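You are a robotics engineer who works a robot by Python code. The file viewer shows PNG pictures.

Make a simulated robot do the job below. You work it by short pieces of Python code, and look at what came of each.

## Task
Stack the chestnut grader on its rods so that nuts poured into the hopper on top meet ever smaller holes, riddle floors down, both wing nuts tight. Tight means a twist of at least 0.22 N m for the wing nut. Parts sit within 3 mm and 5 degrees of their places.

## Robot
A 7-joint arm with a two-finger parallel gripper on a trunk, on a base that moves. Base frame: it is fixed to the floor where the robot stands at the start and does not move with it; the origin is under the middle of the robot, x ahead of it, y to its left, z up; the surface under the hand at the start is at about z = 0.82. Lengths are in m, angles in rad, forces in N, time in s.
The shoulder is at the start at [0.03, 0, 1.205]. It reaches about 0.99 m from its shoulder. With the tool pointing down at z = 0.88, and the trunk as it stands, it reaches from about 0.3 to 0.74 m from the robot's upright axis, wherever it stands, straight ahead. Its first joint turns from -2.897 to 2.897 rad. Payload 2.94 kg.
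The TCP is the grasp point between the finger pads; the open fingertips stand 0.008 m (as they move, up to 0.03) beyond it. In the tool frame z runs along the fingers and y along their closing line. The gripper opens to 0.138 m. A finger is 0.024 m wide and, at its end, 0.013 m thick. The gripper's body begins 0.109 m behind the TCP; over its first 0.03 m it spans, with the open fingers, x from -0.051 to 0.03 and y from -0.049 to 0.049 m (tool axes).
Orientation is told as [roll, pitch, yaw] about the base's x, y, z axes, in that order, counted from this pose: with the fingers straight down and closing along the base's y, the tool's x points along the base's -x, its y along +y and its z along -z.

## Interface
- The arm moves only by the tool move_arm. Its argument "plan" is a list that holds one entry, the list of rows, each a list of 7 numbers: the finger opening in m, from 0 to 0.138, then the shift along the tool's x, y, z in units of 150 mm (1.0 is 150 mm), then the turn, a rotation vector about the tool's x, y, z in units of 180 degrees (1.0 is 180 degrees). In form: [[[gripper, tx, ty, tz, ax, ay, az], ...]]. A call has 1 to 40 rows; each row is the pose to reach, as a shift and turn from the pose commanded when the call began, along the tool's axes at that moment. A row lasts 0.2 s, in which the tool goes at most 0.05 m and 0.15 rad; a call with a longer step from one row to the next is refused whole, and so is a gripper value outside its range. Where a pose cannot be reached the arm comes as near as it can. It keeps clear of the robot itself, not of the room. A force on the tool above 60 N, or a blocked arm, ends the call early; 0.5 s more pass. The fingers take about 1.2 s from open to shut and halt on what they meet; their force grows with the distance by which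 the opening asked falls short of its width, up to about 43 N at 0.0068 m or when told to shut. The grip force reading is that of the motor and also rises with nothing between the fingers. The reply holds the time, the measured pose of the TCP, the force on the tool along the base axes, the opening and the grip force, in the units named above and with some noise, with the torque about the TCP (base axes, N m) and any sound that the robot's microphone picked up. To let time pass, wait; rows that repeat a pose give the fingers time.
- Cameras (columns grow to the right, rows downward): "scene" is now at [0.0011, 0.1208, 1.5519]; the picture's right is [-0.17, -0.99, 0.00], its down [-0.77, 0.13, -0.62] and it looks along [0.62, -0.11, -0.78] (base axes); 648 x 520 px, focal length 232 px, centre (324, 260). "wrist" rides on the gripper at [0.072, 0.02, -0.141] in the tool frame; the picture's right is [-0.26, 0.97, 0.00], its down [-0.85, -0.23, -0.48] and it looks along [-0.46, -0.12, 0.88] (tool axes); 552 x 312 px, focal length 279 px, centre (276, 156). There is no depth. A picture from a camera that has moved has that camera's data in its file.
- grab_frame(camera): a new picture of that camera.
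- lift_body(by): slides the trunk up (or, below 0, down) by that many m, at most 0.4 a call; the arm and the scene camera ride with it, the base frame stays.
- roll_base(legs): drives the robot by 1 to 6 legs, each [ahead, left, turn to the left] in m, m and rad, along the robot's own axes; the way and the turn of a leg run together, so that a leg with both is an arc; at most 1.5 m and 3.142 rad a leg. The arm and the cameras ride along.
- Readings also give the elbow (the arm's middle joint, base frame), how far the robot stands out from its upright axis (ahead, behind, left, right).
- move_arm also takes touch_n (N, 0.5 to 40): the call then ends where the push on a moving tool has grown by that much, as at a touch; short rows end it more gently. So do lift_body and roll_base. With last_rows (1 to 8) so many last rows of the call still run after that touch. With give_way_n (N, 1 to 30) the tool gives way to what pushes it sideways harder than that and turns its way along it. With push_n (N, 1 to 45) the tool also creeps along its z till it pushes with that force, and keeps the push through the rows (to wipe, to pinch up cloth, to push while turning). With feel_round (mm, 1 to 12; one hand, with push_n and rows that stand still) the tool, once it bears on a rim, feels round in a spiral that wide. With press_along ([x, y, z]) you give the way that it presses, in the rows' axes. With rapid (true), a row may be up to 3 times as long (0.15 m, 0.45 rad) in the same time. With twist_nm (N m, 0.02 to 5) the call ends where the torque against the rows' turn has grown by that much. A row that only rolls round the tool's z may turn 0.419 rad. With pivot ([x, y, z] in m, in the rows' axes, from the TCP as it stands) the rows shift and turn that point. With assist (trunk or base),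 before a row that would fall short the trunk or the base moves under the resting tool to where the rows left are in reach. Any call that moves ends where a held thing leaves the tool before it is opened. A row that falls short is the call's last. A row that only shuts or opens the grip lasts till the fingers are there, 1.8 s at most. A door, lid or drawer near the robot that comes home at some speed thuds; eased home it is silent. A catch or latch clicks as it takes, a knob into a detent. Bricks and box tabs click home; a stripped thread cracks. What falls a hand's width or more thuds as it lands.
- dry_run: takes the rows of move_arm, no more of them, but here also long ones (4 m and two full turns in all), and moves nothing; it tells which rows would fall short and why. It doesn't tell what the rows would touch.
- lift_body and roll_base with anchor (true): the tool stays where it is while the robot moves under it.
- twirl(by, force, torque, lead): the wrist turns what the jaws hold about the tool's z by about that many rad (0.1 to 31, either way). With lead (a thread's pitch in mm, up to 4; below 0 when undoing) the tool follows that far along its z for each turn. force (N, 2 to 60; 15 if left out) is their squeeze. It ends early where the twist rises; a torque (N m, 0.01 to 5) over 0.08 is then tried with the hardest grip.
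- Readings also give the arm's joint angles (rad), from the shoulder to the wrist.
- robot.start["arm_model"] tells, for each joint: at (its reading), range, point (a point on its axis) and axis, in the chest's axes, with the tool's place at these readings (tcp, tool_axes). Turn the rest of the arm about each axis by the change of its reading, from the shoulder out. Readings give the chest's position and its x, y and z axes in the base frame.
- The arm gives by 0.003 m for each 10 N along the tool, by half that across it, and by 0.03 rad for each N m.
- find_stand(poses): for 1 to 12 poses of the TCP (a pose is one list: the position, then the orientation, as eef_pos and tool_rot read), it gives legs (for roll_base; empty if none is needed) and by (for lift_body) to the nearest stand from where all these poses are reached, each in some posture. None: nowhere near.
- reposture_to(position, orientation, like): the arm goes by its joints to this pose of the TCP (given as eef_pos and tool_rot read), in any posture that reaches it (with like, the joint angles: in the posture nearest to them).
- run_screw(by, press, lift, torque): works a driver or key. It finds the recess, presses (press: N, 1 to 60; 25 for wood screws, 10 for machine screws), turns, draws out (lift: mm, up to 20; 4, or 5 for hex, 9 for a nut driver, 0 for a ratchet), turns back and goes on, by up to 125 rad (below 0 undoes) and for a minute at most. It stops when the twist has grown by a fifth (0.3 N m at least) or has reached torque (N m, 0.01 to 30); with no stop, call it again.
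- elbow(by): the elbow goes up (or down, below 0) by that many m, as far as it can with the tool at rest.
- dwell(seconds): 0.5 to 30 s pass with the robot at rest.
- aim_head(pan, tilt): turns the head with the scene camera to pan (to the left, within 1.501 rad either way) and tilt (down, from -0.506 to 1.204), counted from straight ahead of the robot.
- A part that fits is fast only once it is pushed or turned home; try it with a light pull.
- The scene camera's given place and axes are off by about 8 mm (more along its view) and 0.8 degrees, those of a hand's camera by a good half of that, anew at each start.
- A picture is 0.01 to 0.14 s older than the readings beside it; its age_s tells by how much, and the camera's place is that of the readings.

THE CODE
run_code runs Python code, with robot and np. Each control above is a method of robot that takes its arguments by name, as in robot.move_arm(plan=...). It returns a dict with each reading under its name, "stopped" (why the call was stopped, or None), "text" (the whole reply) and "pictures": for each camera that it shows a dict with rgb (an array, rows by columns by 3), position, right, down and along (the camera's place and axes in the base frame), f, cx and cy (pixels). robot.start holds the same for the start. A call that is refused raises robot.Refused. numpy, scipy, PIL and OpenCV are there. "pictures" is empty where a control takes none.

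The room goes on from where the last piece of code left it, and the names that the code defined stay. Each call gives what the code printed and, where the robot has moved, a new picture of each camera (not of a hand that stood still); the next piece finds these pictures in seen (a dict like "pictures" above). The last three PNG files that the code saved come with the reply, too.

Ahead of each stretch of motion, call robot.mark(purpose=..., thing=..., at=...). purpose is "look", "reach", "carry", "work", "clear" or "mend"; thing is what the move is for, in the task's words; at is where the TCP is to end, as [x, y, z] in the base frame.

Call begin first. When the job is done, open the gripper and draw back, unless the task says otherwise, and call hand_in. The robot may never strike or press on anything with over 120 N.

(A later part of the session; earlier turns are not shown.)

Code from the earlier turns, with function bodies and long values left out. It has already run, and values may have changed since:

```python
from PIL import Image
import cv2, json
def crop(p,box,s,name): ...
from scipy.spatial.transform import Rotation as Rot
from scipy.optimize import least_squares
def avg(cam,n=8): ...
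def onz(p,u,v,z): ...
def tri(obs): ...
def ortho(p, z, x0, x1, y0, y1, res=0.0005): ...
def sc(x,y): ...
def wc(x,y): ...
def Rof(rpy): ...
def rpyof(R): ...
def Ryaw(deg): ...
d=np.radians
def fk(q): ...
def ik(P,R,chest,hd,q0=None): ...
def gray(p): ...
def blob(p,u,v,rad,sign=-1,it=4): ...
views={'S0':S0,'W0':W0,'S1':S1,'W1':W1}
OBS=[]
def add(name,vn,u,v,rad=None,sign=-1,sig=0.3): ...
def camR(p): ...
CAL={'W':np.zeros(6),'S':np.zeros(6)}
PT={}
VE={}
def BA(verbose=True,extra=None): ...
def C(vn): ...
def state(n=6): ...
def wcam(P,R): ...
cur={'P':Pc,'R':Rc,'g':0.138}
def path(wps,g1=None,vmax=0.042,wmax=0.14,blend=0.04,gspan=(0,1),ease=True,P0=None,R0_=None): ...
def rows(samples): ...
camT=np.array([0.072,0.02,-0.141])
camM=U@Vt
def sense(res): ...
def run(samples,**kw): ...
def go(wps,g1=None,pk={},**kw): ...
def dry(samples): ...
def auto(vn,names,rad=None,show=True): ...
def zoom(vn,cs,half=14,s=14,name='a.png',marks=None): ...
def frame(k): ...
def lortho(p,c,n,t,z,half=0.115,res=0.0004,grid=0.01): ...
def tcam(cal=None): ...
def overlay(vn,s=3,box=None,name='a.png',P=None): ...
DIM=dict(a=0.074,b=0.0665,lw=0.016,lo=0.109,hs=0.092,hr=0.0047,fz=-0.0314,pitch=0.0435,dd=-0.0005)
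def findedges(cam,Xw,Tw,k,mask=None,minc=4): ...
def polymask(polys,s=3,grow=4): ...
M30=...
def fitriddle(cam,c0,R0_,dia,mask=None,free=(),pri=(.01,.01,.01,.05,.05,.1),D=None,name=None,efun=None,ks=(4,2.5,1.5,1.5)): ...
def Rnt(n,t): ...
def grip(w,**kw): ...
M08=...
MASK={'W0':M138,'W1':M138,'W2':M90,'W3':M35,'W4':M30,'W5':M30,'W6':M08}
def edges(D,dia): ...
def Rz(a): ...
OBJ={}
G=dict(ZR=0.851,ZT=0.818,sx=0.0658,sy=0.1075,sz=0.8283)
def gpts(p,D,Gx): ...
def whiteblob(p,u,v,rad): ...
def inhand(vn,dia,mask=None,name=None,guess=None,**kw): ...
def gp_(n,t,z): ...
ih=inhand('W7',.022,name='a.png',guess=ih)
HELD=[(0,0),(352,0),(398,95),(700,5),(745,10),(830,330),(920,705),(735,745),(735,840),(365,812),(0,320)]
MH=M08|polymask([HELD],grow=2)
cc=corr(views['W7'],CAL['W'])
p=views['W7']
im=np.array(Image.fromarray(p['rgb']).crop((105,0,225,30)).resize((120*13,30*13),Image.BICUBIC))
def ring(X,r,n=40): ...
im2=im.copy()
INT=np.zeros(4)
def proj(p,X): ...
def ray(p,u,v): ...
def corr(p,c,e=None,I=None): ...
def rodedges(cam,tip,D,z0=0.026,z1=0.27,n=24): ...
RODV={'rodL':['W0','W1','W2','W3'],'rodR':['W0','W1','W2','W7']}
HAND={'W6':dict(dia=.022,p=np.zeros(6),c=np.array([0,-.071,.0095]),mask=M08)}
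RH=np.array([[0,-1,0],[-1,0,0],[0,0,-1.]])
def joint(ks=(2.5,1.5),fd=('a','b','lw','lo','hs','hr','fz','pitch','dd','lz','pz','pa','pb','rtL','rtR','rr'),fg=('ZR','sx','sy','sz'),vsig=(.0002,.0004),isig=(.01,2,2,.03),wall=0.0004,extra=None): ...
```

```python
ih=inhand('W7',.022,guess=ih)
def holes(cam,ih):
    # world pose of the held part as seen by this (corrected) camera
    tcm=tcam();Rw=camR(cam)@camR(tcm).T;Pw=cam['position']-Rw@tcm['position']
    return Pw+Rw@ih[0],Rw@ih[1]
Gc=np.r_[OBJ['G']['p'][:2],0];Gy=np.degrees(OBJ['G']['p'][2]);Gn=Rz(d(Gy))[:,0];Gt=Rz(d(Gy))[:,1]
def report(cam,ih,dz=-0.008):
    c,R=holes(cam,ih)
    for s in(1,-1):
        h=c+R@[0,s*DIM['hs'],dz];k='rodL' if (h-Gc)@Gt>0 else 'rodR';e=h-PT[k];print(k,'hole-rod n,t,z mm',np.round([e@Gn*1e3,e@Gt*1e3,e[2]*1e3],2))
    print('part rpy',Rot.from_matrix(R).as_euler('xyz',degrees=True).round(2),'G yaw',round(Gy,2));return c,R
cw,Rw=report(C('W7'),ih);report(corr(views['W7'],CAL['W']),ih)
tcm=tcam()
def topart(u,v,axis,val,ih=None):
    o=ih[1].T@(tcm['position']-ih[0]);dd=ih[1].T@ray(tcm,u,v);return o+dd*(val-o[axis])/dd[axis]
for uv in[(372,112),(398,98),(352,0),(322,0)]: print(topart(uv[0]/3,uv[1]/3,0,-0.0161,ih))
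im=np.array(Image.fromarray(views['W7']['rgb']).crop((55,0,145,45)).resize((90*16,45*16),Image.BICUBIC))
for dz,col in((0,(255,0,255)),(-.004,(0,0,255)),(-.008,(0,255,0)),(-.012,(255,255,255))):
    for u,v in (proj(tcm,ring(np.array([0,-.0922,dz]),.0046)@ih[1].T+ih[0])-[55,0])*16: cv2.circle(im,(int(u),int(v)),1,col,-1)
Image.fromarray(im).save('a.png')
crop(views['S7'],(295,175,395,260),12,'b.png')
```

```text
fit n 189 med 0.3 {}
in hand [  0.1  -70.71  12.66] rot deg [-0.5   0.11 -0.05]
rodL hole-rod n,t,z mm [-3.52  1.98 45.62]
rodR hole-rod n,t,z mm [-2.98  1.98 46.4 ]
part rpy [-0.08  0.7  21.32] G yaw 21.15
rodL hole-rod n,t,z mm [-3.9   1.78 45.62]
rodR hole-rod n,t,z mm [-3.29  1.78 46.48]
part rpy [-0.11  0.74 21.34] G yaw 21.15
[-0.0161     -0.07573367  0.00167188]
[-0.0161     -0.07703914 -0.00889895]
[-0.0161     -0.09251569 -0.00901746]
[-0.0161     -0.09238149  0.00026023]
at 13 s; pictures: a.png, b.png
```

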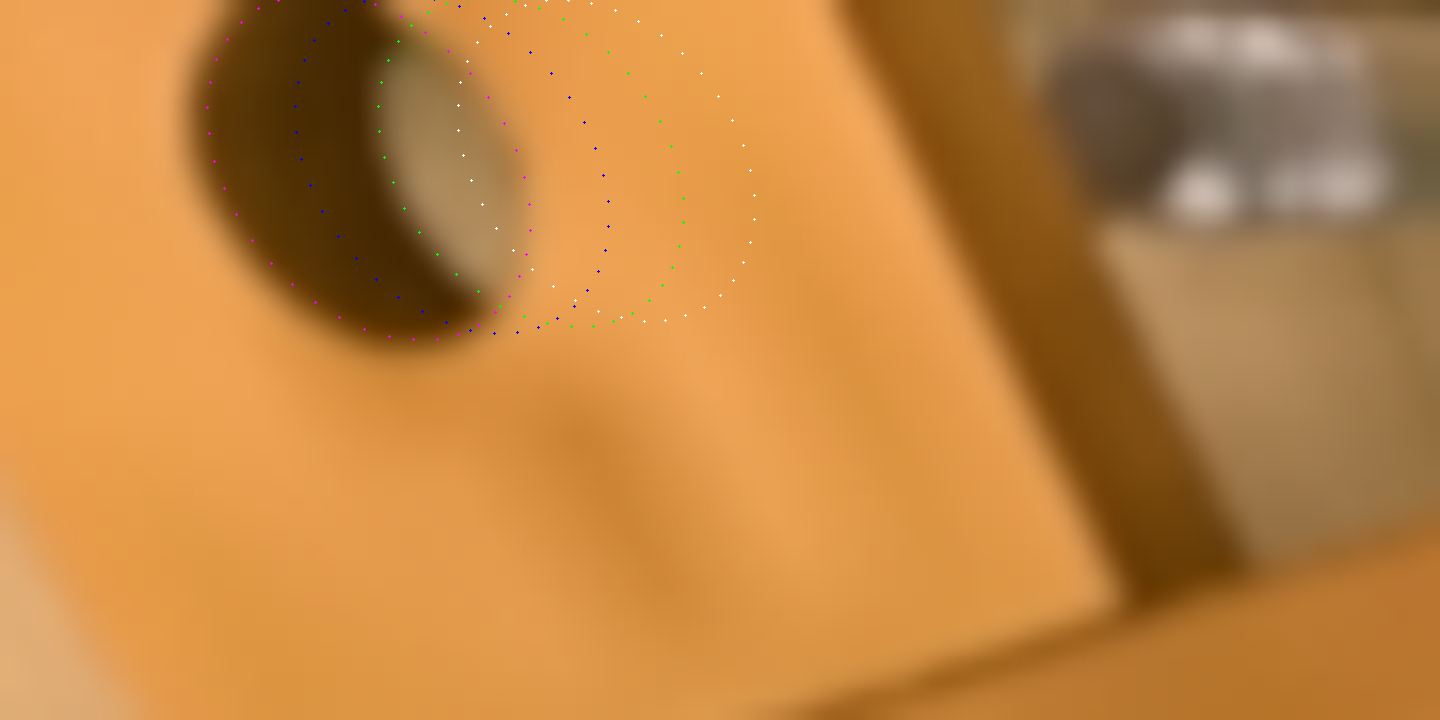

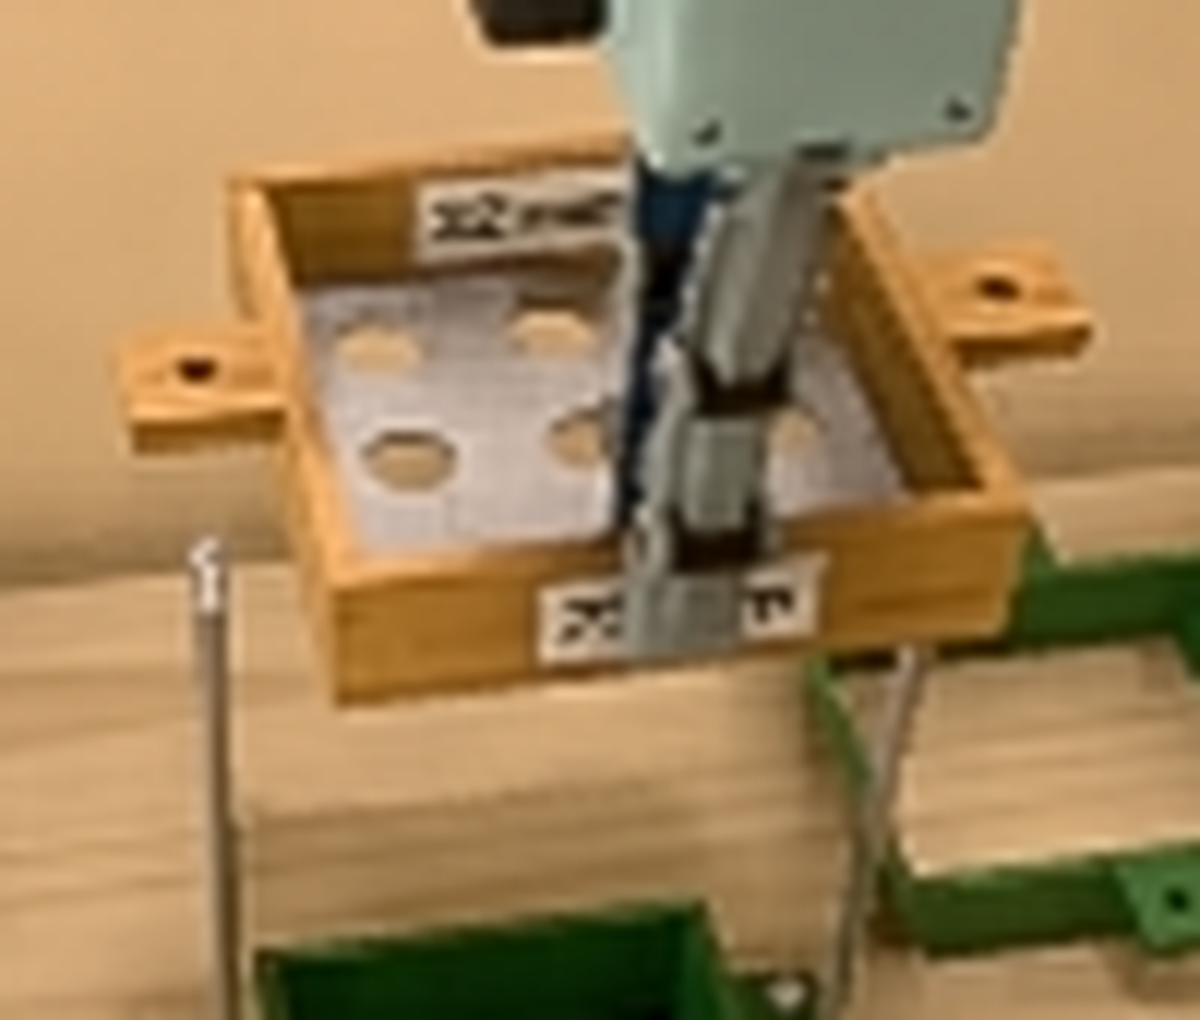

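```python
DIM['hr']=0.00475
for vn in('W6','W7'):
    a=inhand(vn,None,guess=ih,name='a.png',pri=(.01,.01,.01,.02,.02,.02))
    if vn=='W7': report(C('W7'),a)
ih7=a
```

```text
fit n 102 med 0.16 {}
in hand [  0.09 -70.52  11.69] rot deg [ 0.24  0.21 -0.02]
fit n 98 med 0.16 {}
in hand [  0.1  -70.83  12.59] rot deg [-0.58  0.04 -0.08]
rodL hole-rod n,t,z mm [-3.46  1.99 45.8 ]
rodR hole-rod n,t,z mm [-2.84  1.99 46.36]
part rpy [-1.000e-02  7.700e-01  2.134e+01] G yaw 21.15
at 13 s; pictures: a.png
```

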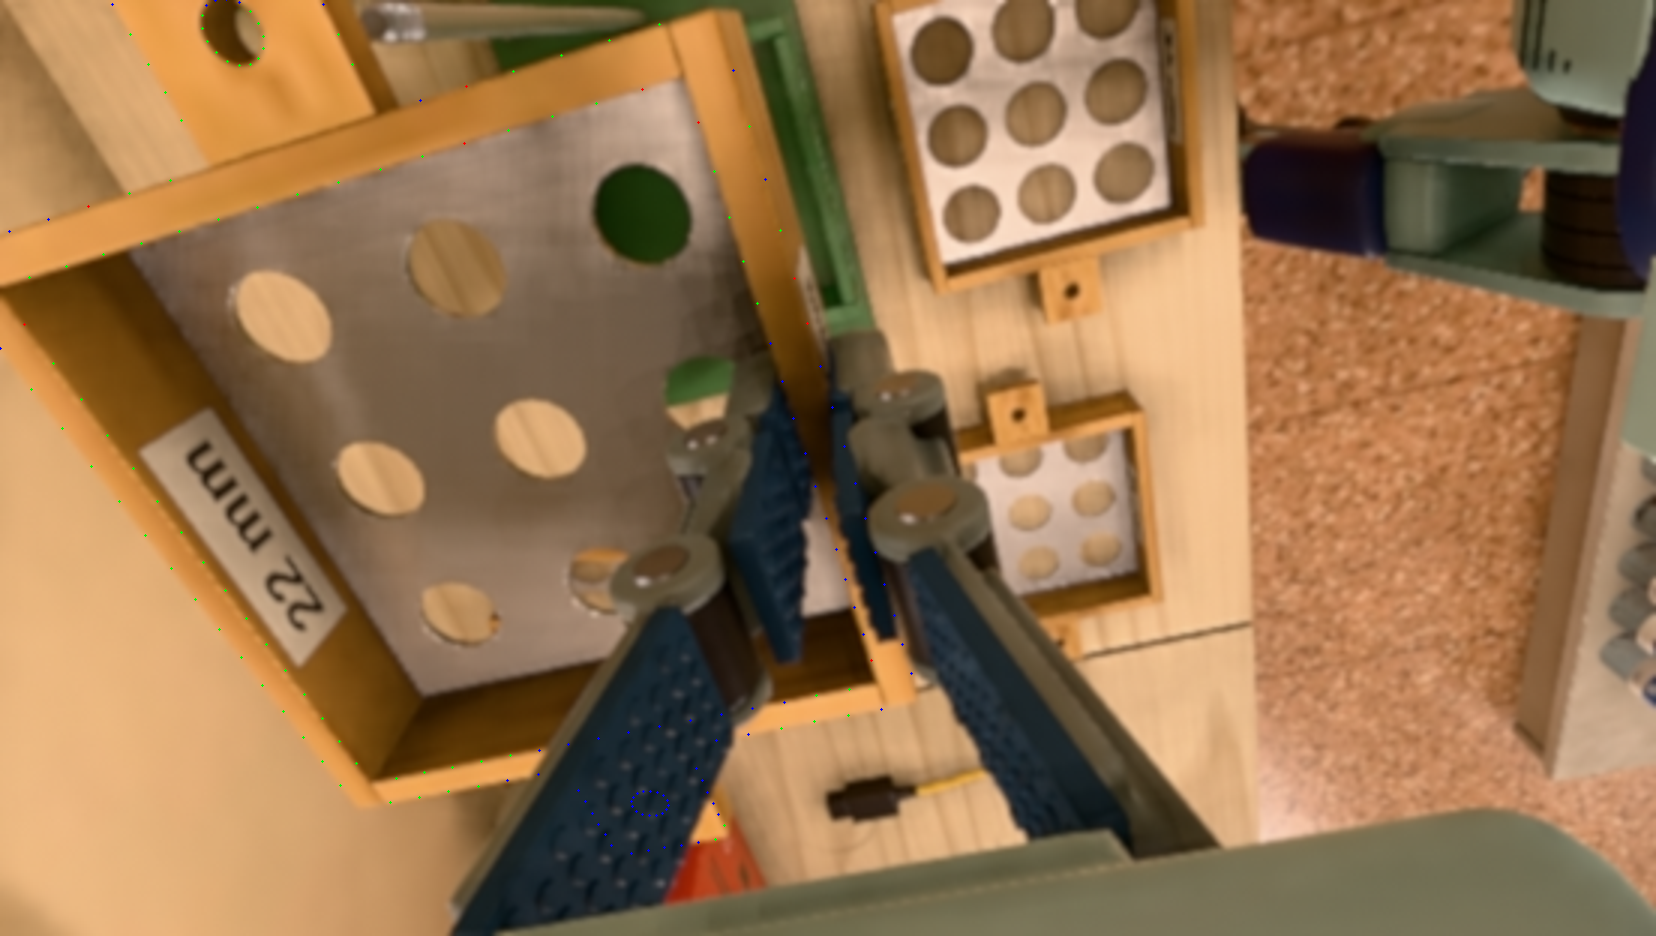

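```python
ih=(0.5*(ih[0]+ih7[0]),ih7[1])
def tool_for(ih,zrim,flip=False,bias=(0,0,0)):
    Rp=Rz(d(Gy+(180 if flip else 0)+bias[2]));Rt=Rp@ih[1].T;c=Gc+[0,0,zrim]+bias[0]*Gn+bias[1]*Gt;return c-Rt@ih[0],Rt
BIAS=(-0.0003,-0.0002,0)
P,R=tool_for(ih,1.123,bias=BIAS)
r=go([(P+[0,0,0.012],R),(P,R)],0.0,pk=dict(vmax=0.02,blend=0.008))
views['W8']=avg('wrist');report(corr(views['W8'],CAL['W']),ih)
```

```text
t 14.2 stop None | P [ 0.6006 -0.0027  1.1344] rpy [ -0.93   0.14 110.77] | eef [0.6001, -0.0022, 1.1347] [-0.018, 0.003, 1.932] F [-0.4, 0.4, -1.5] T [-0.04, 0.17, -0.01] w 0.0079 42.4 q [-0.094, 0.103, -0.159, 2.014, 0.017, 1.007, -1.639] chest [0.1993, -0.1326, 1.2035]
["joints allow a turn about the tool's z of: [4.712, -1.396]"]
rodL hole-rod n,t,z mm [ 1.1  -2.44  7.42]
rodR hole-rod n,t,z mm [ 0.13 -2.44  8.53]
part rpy [-0.18 -0.36 20.85] G yaw 21.15
at 14 s; pictures: scene, wrist
```

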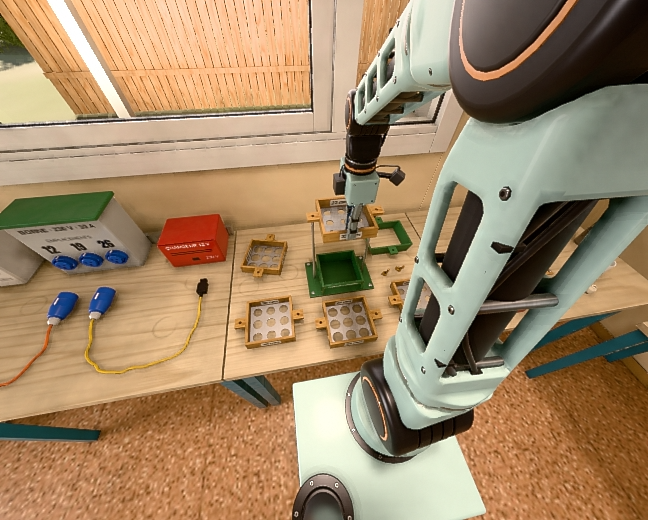

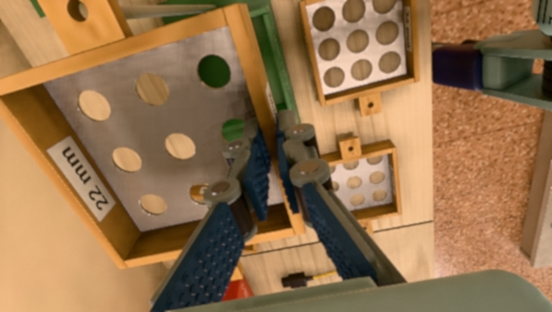

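```python
def refine(vn,objs,rods,mask,vsig=(.0004,.0007),name=None):
    x=np.zeros(6);its=[]
    for k in objs:
        X,Tn,K=edges(DIM,OBJ[k]['dia']);p=OBJ[k]['p'];R=Rz(p[2]);c=np.r_[p[:2],OBJ[k].get('z',G['ZT'] if k=='G' else G['ZR'])];its.append((X,X@R.T+c,Tn@R.T,K,R,c))
    for kk in(3,1.5):
        cam=corr(views[vn],CAL['W'],x);M=[]
        for X,Xw,Tw,K,R,c in its+[(None,*rodedges(cam,PT[k],DIM,z1=zz),'rod',None,None) for k,zz in rods]:
            m,nn,ok=findedges(cam,Xw,Tw,kk,mask)
            if X is not None:
                cl=R.T@(cam['position']-c);hit=X+(cl-X)*((0-X[:,2])/(cl[2]-X[:,2]))[:,None];ok&=(K!='floor')|(np.abs(hit[:,:2]).max(1)<DIM['b']-.004)
            M.append((Xw[ok],m[ok],nn[ok],np.full(ok.sum(),.4 if X is None else 1.0)))
        Xw,m,nn,sg=[np.concatenate(a) for a in zip(*M)]
        def f(x):
            e=((proj(corr(views[vn],CAL['W'],x),Xw)-m)*nn).sum(1);return np.r_[np.sign(e)*np.sqrt(np.log1p((e/.5)**2))*.5/sg,x/np.r_[[vsig[0]]*3,[vsig[1]]*3]]
        x=least_squares(f,x,x_scale=.001).x
    VE[vn]=x;print('view err',(x*1e3).round(2),'n',[len(a[0]) for a in M]);return C(vn)
cam=refine('W8',['A','B','G'],[('rodR',.27)],MH);report(cam,ih);print(P,np.degrees(rpyof(R)))
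a=inhand('W8',None,guess=ih)
```

```text
view err [ 0.22  0.45  0.34 -0.34  0.63 -0.39] n [177, 247, 28, 31]
rodL hole-rod n,t,z mm [ 0.89 -1.72  7.36]
rodR hole-rod n,t,z mm [ 0.04 -1.72  8.4 ]
part rpy [-0.16 -0.34 20.89] G yaw 21.15
[ 0.59924344 -0.00130165  1.1349166 ] [-5.75569251e-01 -4.25127744e-02  1.11071637e+02]
fit n 102 med 0.18 {}
in hand [  0.09 -70.81  12.73] rot deg [-0.64  0.06 -0.12]
at 14 s; pictures: none, as the robot has not moved
```

```python
def corrected(cam,ih,dz,flip=False):
    # tool pose that puts the held part on the rods' axis, dz lower, as judged from this view
    c,R=holes(cam,ih);dyaw=(d(Gy+(180 if flip else 0))-np.arctan2(R[1,0],R[0,0])+np.pi)%(2*np.pi)-np.pi
    c=c+R@[0,0,-.008];Rd=Rz(dyaw);tc=np.r_[Gc[:2],c[2]+dz];return tc+Rd@(cur['P']-c),Rd@cur['R']
P,R=corrected(cam,ih,0)
s=[(0.0,P+[0,0,-z],R) for z in(0.001,0.003,0.006,0.010,0.014,0.018,0.022,0.026)]
r=run(s,touch_n=4)
views['W9']=avg('wrist');report(corr(views['W9'],CAL['W']),ih);crop(views['W9'],(0,0,276,156),5,'a.png')
```

```text
t 16.3 stop None | P [ 5.9870e-01 -8.0000e-04  1.1091e+00] rpy [-7.9000e-01  1.0000e-01  1.1125e+02] | eef [0.5993, -0.0003, 1.1085] [-0.012, 0.004, 1.941] F [-0.4, -0.7, -2.4] T [-0.07, 0.13, 0.01] w 0.0079 43.1 q [-0.093, 0.141, -0.154, 2.053, 0.024, 0.937, -1.651] chest [0.1993, -0.1326, 1.2035]
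["joints allow a turn about the tool's z of: [4.712, -1.396]"]
rodL hole-rod n,t,z mm [ -0.86   0.67 -18.  ]
rodR hole-rod n,t,z mm [ -0.3    0.67 -17.01]
part rpy [-0.15 -0.22 21.33] G yaw 21.15
at 16 s; pictures: scene, wrist, a.png
```

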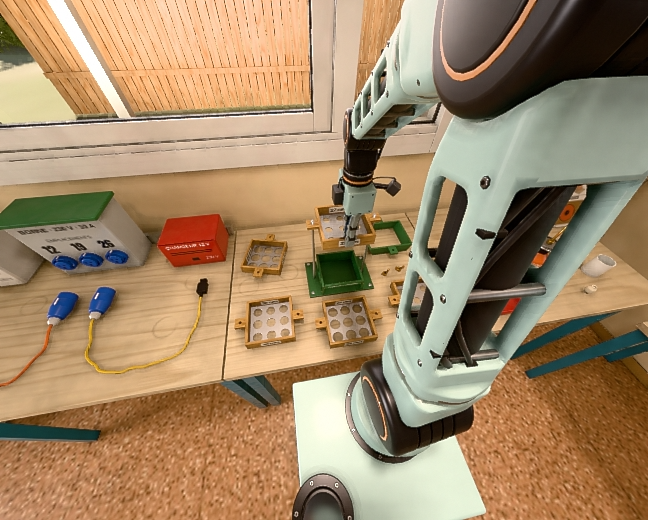

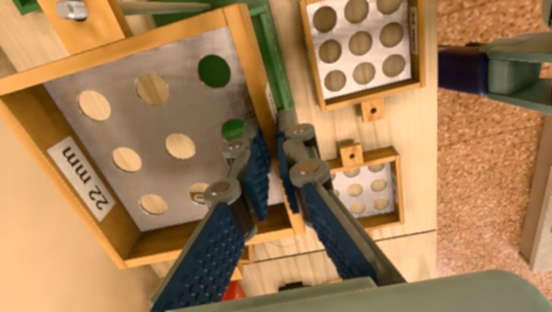

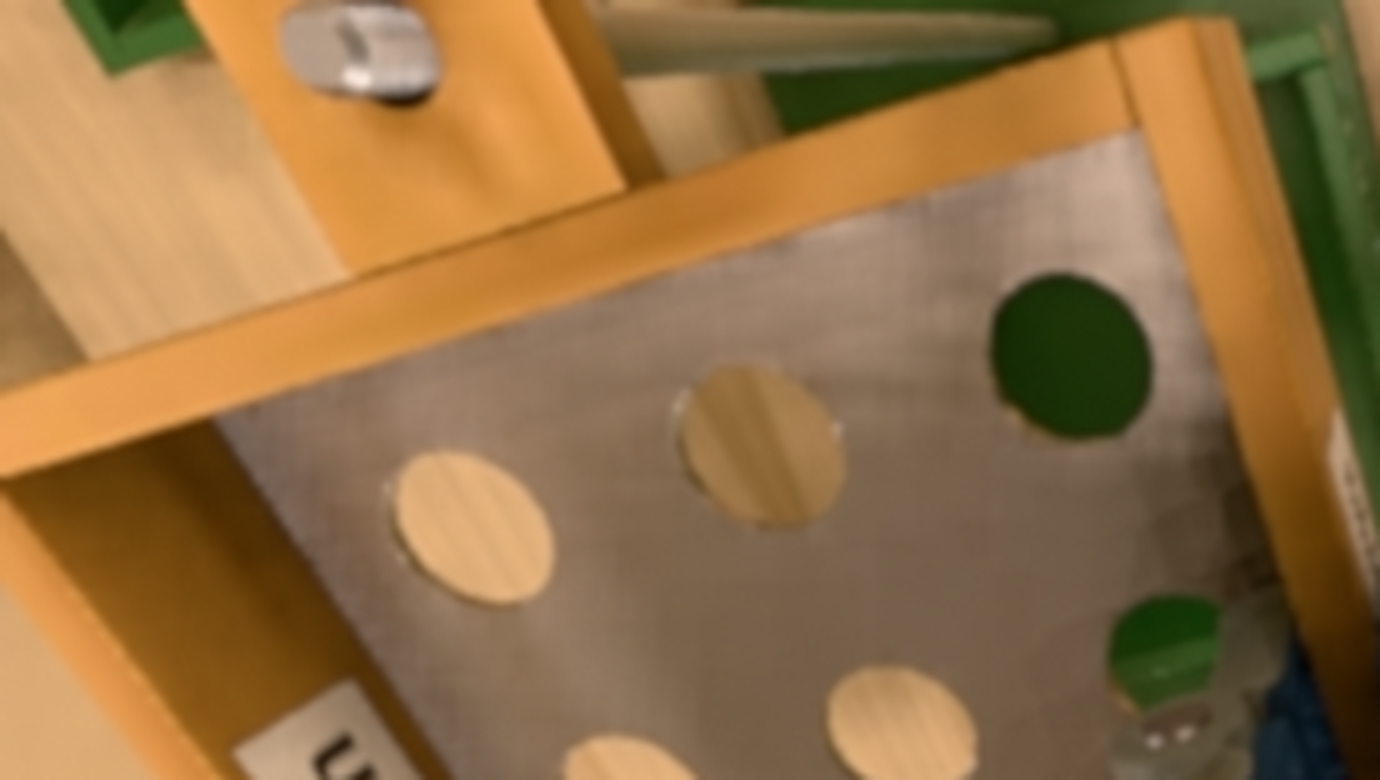

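```python
cam=corr(views['W9'],CAL['W']);c,_=holes(cam,ih)
ZP=G['ZT']+DIM['pz'];HR=0.0335
P,R=corrected(cam,ih,ZP+HR+0.008-c[2]);P=P+BIAS[0]*Gn+BIAS[1]*Gt
r=go([(P,R)],0.0,pk=dict(vmax=0.024))
views['W10']=avg('wrist');report(corr(views['W10'],CAL['W']),ih)
```

```text
t 18.6 stop None | P [ 0.6009 -0.0016  0.9214] rpy [ -1.12  -0.31 111.02] | eef [0.5983, -0.0016, 0.9207] [-0.02, -0.002, 1.94] F [-0.2, -0.4, -1.9] T [-0.02, 0.16, -0.04] w 0.0079 42.9 q [-0.047, 0.534, -0.117, 2.187, 0.162, 0.407, -1.775] chest [0.1975, -0.1319, 1.2056]
["joints allow a turn about the tool's z of: [5.585, -2.443]"]
rodL hole-rod n,t,z mm [   1.43   -1.09 -204.6 ]
rodR hole-rod n,t,z mm [   1.26   -1.09 -204.93]
part rpy [ 0.27 -0.54 21.1 ] G yaw 21.15
at 19 s; pictures: scene, wrist
```

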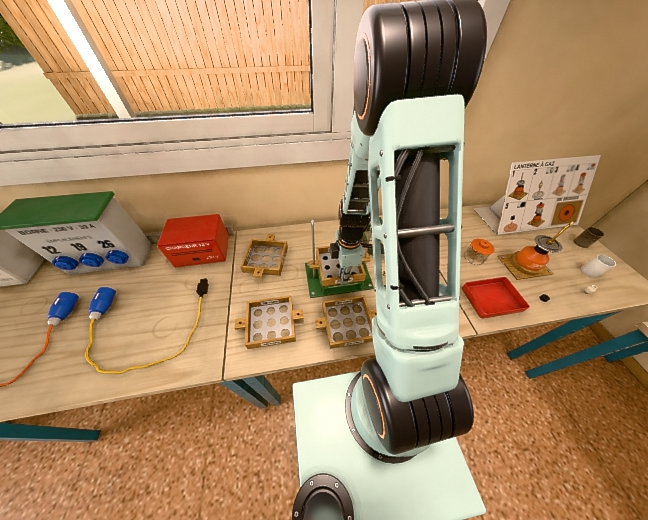

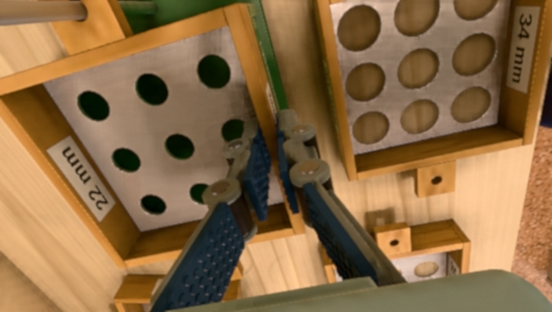

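```python
P0=cur['P'].copy()
r=run([(0.0,P0+[0,0,-z],cur['R']) for z in(0.003,0.006,0.008,0.010,0.012,0.014,0.016)],touch_n=4)
views['W11']=avg('wrist');a=inhand('W11',None,guess=ih);c,_=report(corr(views['W11'],CAL['W']),a);print(c)
```

```text
t 19.8 stop stopped in row 3: the force on the tool changed by as much as was asked; the commanded pose now lies on the row's line, as far along as the tool got | P [ 5.997e-01 -5.000e-04  9.183e-01] rpy [ -1.2   -0.25 111.19] | eef [0.6007, -0.0008, 0.9182] [-0.018, -0.002, 1.94] F [-0.7, 0.1, -1.7] T [-0.07, 0.15, -0.02] w 0.0079 42.8 q [-0.044, 0.541, -0.113, 2.183, 0.161, 0.403, -1.775] chest [0.1976, -0.1319, 1.2056]
["joints allow a turn about the tool's z of: [5.585, -2.443]", "stopped in row 3: the force on the tool changed by as much as was asked; the commanded pose now lies on the row's line, as far along as the tool got"]
fit n 97 med 0.11 {}
in hand [  0.09 -70.97  13.13] rot deg [-0.6   0.13 -0.11]
rodL hole-rod n,t,z mm [   0.64    0.57 -208.39]
rodR hole-rod n,t,z mm [   1.1     0.57 -208.23]
part rpy [ 0.11 -0.6  21.29] G yaw 21.15
[0.66616747 0.02519645 0.90661655]
at 20 s; pictures: scene, wrist
```

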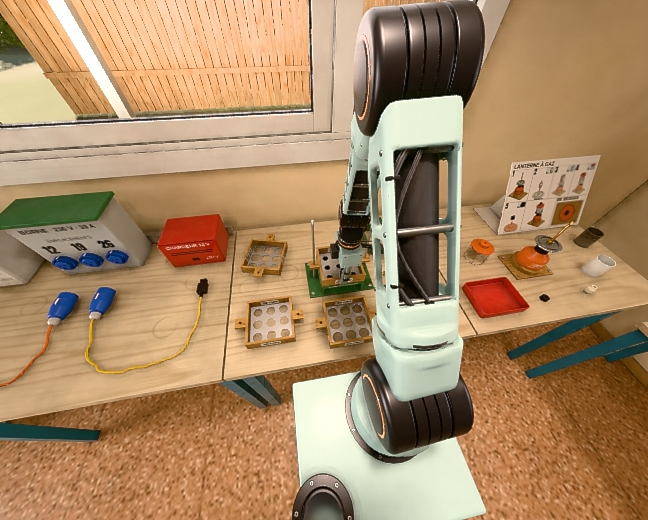

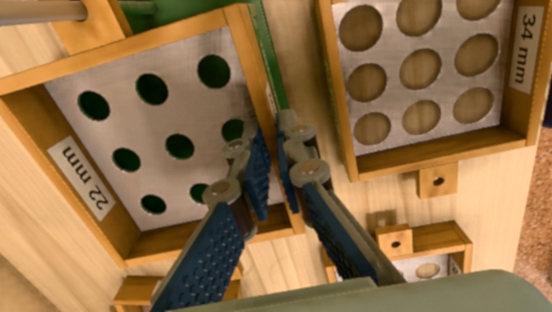

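```python
P0=cur['P'].copy()
r=run([(0.0,P0+[0,0,-z],cur['R']) for z in(0.0015,0.003,0.0045,0.006,0.0075)],touch_n=9)
views['W11']=avg('wrist');a=inhand('W11',None,guess=ih);c,_=report(corr(views['W11'],CAL['W']),a);print(c)
crop(avg('scene'),(295,225,385,305),12,'a.png')
```

```text
t 20.9 stop stopped in row 3: the force on the tool changed by as much as was asked; the commanded pose now lies on the row's line, as far along as the tool got | P [ 5.997e-01 -5.000e-04  9.182e-01] rpy [ -1.19  -0.24 111.2 ] | eef [0.6007, -0.0009, 0.9181] [-0.018, -0.002, 1.94] F [-0.1, -0.1, 0.9] T [-0.2, 0.09, -0.06] w 0.0079 42.7 q [-0.042, 0.543, -0.112, 2.183, 0.159, 0.403, -1.773] chest [0.1975, -0.1319, 1.2056]
["joints allow a turn about the tool's z of: [5.585, -2.443]", "stopped in row 3: the force on the tool changed by as much as was asked; the commanded pose now lies on the row's line, as far along as the tool got"]
fit n 97 med 0.11 {}
in hand [  0.08 -71.    13.22] rot deg [-0.69  0.15 -0.11]
rodL hole-rod n,t,z mm [   0.61    0.58 -208.62]
rodR hole-rod n,t,z mm [   1.12    0.58 -208.41]
part rpy [ 0.1  -0.5  21.31] G yaw 21.15
[0.66617311 0.02521657 0.90640958]
at 21 s; pictures: scene, wrist, a.png
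```

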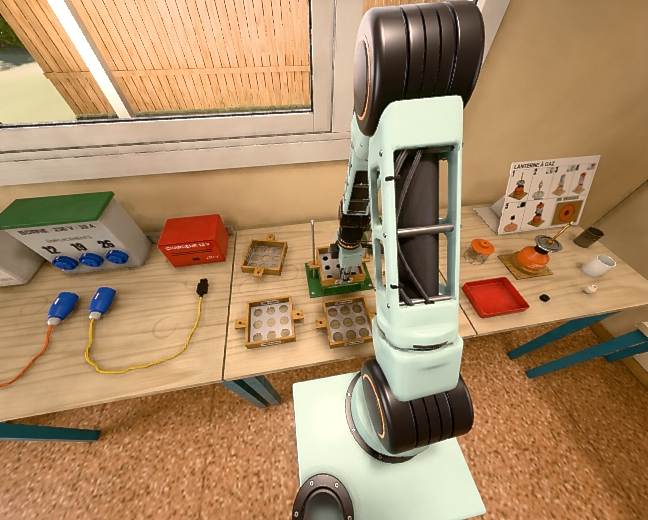

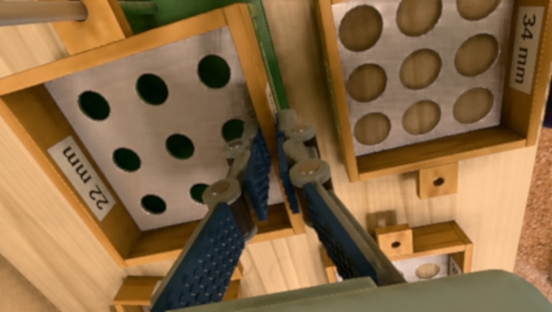

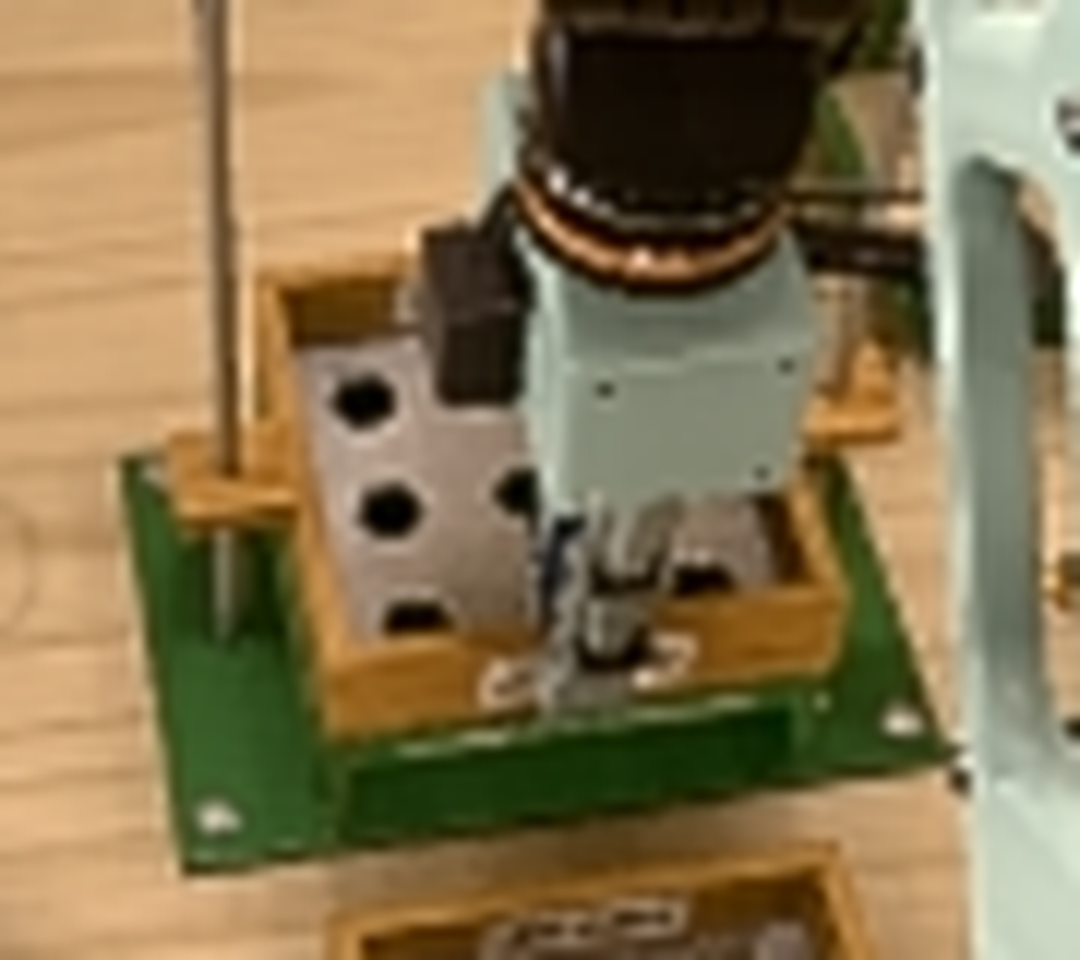

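```python
def grasp_pose(p,far=False,z=0.8597):
    n=Rz(p[2])[:,0]*(-1 if far else 1);return np.r_[p[:2],z]-0.071*n,Ryaw(np.degrees(np.arctan2(n[1],n[0]))+90)
Pg,Rg=grasp_pose(OBJ['C']['p'])
P0=cur['P'].copy()
robot.mark(purpose='clear',thing='22 mm riddle',at=(P0+[0,0,0.04]).round(4).tolist())
r=grip(0.028)
s=path([(P0+[0,0,0.055],Ryaw(111.2)),(Pg+[0,0,0.10]+0.03*Gt+0.01*Gn,Rg),(Pg+[0,0,0.05],Rg)],0.03,blend=0.022);dry(s)
views['W12']=avg('wrist');cW=corr(views['W12'],CAL['W'])
c,R,_=fitriddle(cW,np.r_[Gc[:2],0.905],Rz(d(Gy)),.022,M30,name='a.png');print(c,Rot.from_matrix(R).as_euler('xyz',degrees=True))
```

```text
t 22.0 stop None | P [ 5.996e-01 -6.000e-04  9.183e-01] rpy [ -1.15  -0.22 111.21] | eef [0.6006, -0.001, 0.9183] [-0.018, -0.002, 1.94] F [0.1, 0.1, -0.4] T [-0.02, 0.02, 0.01] w 0.0286 0.7 q [-0.042, 0.543, -0.112, 2.183, 0.159, 0.405, -1.772] chest [0.1974, -0.132, 1.2057]
['mean force: [-0.21, 0.17, -0.78]', "joints allow a turn about the tool's z of: [5.585, -2.443]"]
every row is in reach
fit n 231 med 0.23 {}
[0.66610284 0.02519704 0.90601232] [ 0.10845962 -0.15045997 21.25687877]
at 22 s; pictures: scene, wrist, a.png
```

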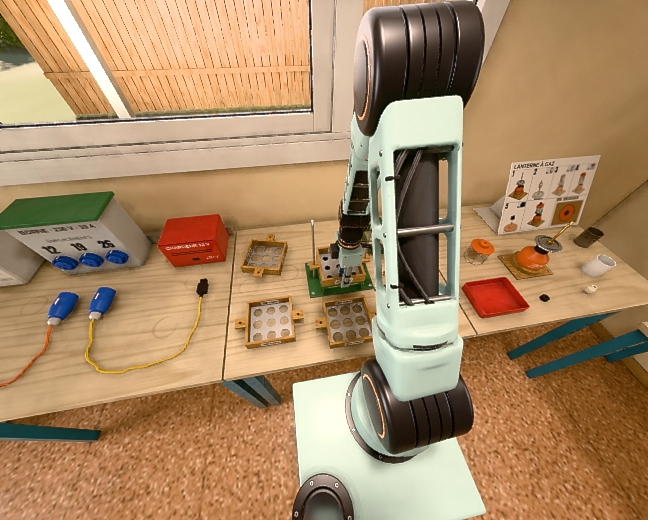

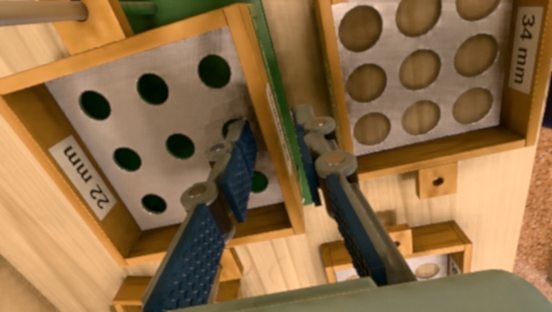

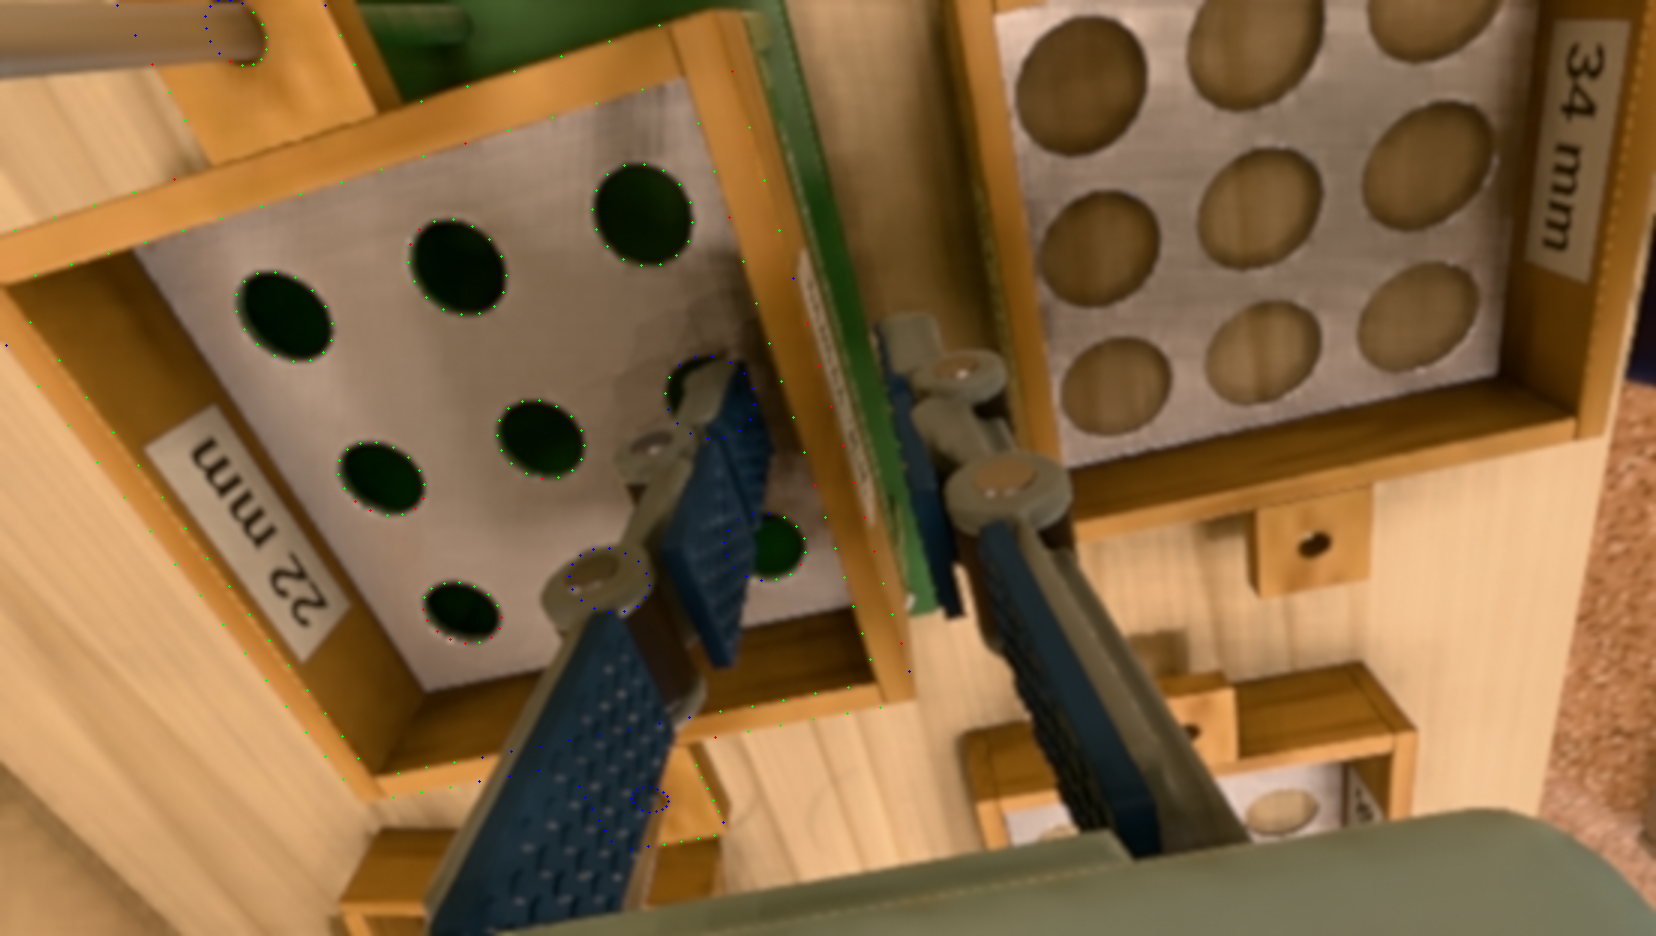

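```python
ZSTACK=[0.906]
robot.mark(purpose='reach',thing='26 mm riddle',at=Pg.round(4).tolist())
r=run(s)
def locate(vn,k,mask=M30,name='a.png'):
    views[vn]=avg('wrist');MASK[vn]=mask;cW=corr(views[vn],CAL['W']);p=OBJ[k]['p']
    c,R,_=fitriddle(cW,np.r_[p[:2],G['ZR']],Rz(p[2]),OBJ[k]['dia'],mask,name=name,pri=(.01,.01,.003,.003,.003,.1))
    e=Rot.from_matrix(R).as_euler('xyz');print(k,c.round(4),np.degrees(e).round(2),'was',p[:2].round(4),np.degrees(p[2]).round(2));return np.r_[c[:2],e[2]]
pn=locate('W13','C')
```

```text
t 24.4 stop None | P [ 0.5486 -0.2968  0.9119] rpy [-1.0000e-01 -2.0000e-02  1.1124e+02] | eef [0.549, -0.2969, 0.9114] [-0.001, 0.0, 1.938] F [0.2, -0.3, 1.0] T [0.02, 0.0, -0.02] w 0.0297 0.0 q [0.737, 0.536, -0.143, 2.25, 0.204, 0.367, -2.625] chest [0.1974, -0.1319, 1.206]
["joints allow a turn about the tool's z of: [6.283, -1.571]"]
fit n 243 med 0.17 {}
C [ 0.6152 -0.2677  0.8495] [-0.12 -0.07 21.16] was [ 0.6158 -0.2709] 21.2
at 24 s; pictures: scene, wrist, a.png
```

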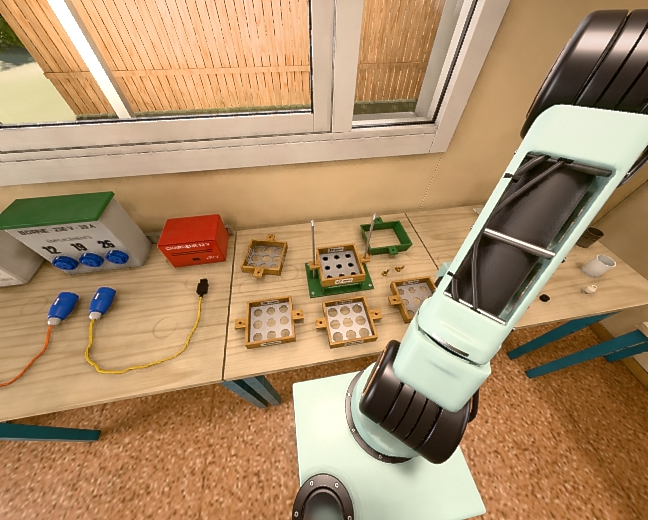

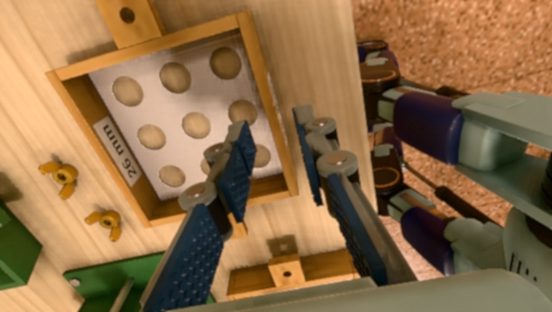

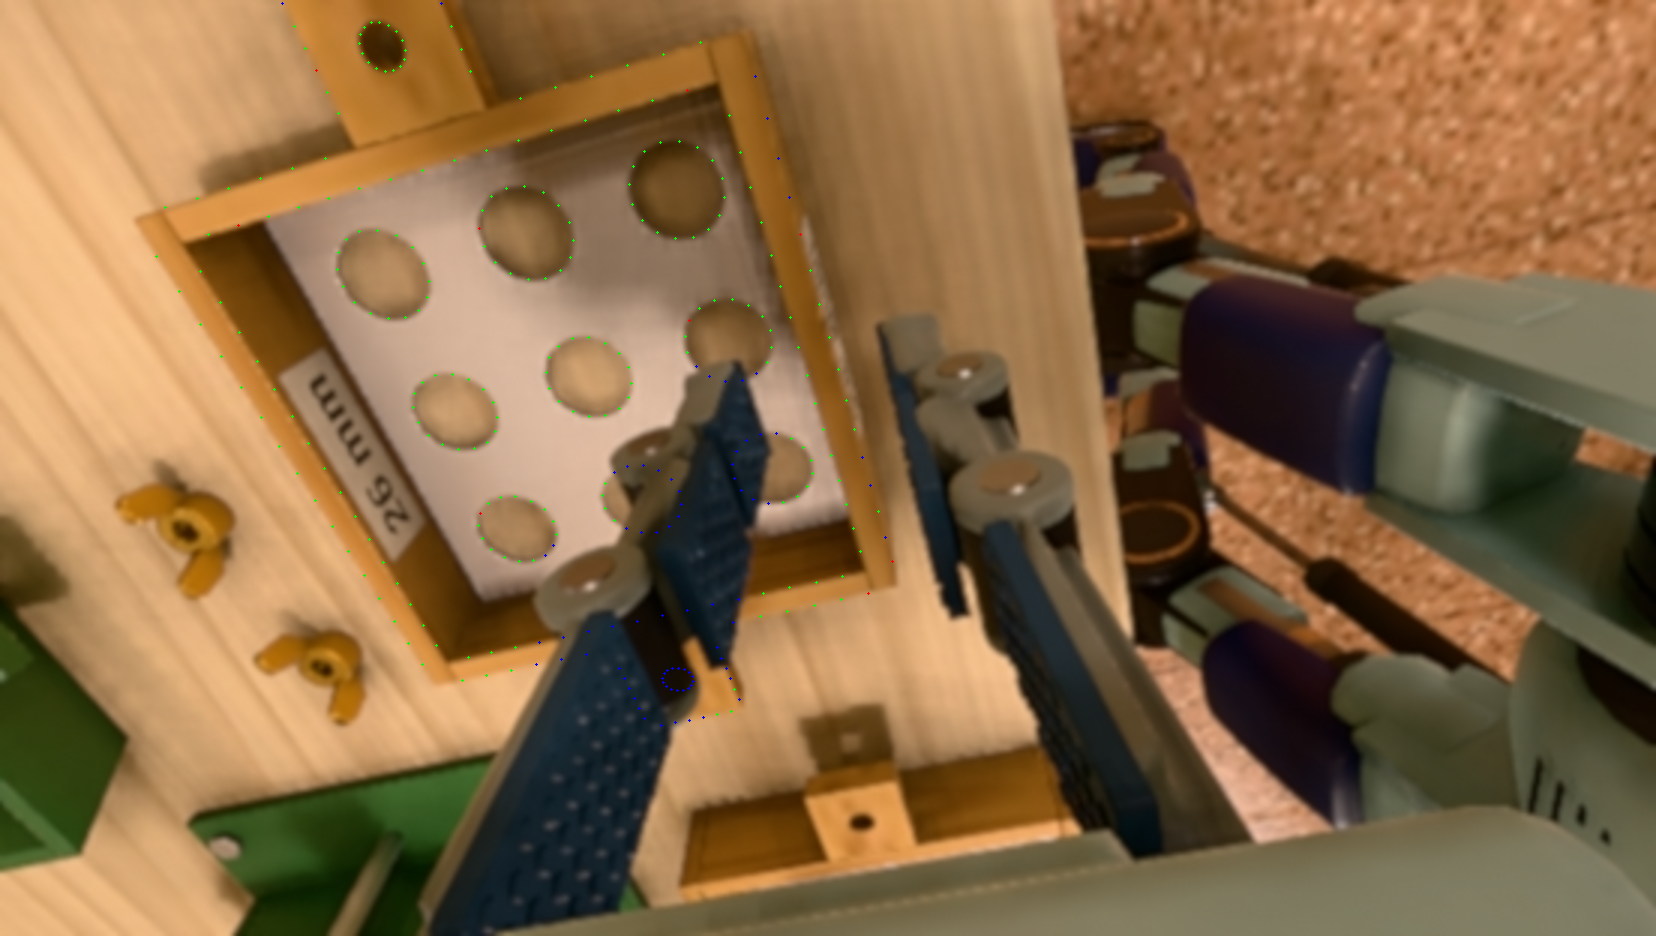

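```python
IH0=(np.array([0.0001,-0.0708,0.0125]),RH@Rot.from_rotvec([0,d(0.58),0]).as_matrix())
print(np.degrees(Rot.from_matrix(IH0[1]@RH).as_rotvec()))
def clearance(samples,ih=IH0,P0=None):
    worst=9;prev=cur['P'] if P0 is None else P0
    for g,P,R in samples:
        for a in(0.33,0.66,1):
            Pp=prev+a*(P-prev);c=Pp+R@ih[0];Rp=R@ih[1]
            for k in('rodL','rodR'):
                q=Rp.T@(PT[k]-c);dz=-0.036-q[2]
                d1=np.linalg.norm(np.maximum([abs(q[0])-.075,abs(q[1])-.075,dz],0));d2=np.linalg.norm(np.maximum([abs(q[0])-.016,abs(q[1])-.11,-0.011-q[2]],0))
                worst=min(worst,d1-.004,d2-.004)
        prev=P
    return worst
def pick(p,far=False,z=0.8597):
    Pg,Rg=grasp_pose(p,far,z)
    s=path([(Pg+[0,0,0.03],Rg),(Pg,Rg)],0.03,vmax=0.026,blend=0.012)
    return run(s+[(0.0,Pg,Rg)])
r=pick(pn,z=0.8605)
views['W14']=avg('wrist');ih=inhand('W14',.026,name='a.png')
```

```text
[-0.58  0.    0.  ]
t 26.1 stop None | P [ 0.5485 -0.2949  0.8602] rpy [  0.     0.17 111.2 ] | eef [0.5485, -0.2948, 0.8594] [0.001, 0.004, 1.94] F [0.1, 1.2, 0.2] T [0.06, -0.01, 0.05] w 0.0082 40.4 q [0.778, 0.675, -0.084, 2.236, 0.22, 0.234, -2.632] chest [0.1975, -0.1319, 1.2059]
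["joints allow a turn about the tool's z of: [6.283, -1.745]"]
fit n 211 med 0.2 {}
in hand [  0.81 -70.63  11.76] rot deg [-0.02  0.03  0.03]
at 26 s; pictures: scene, wrist, a.png
```

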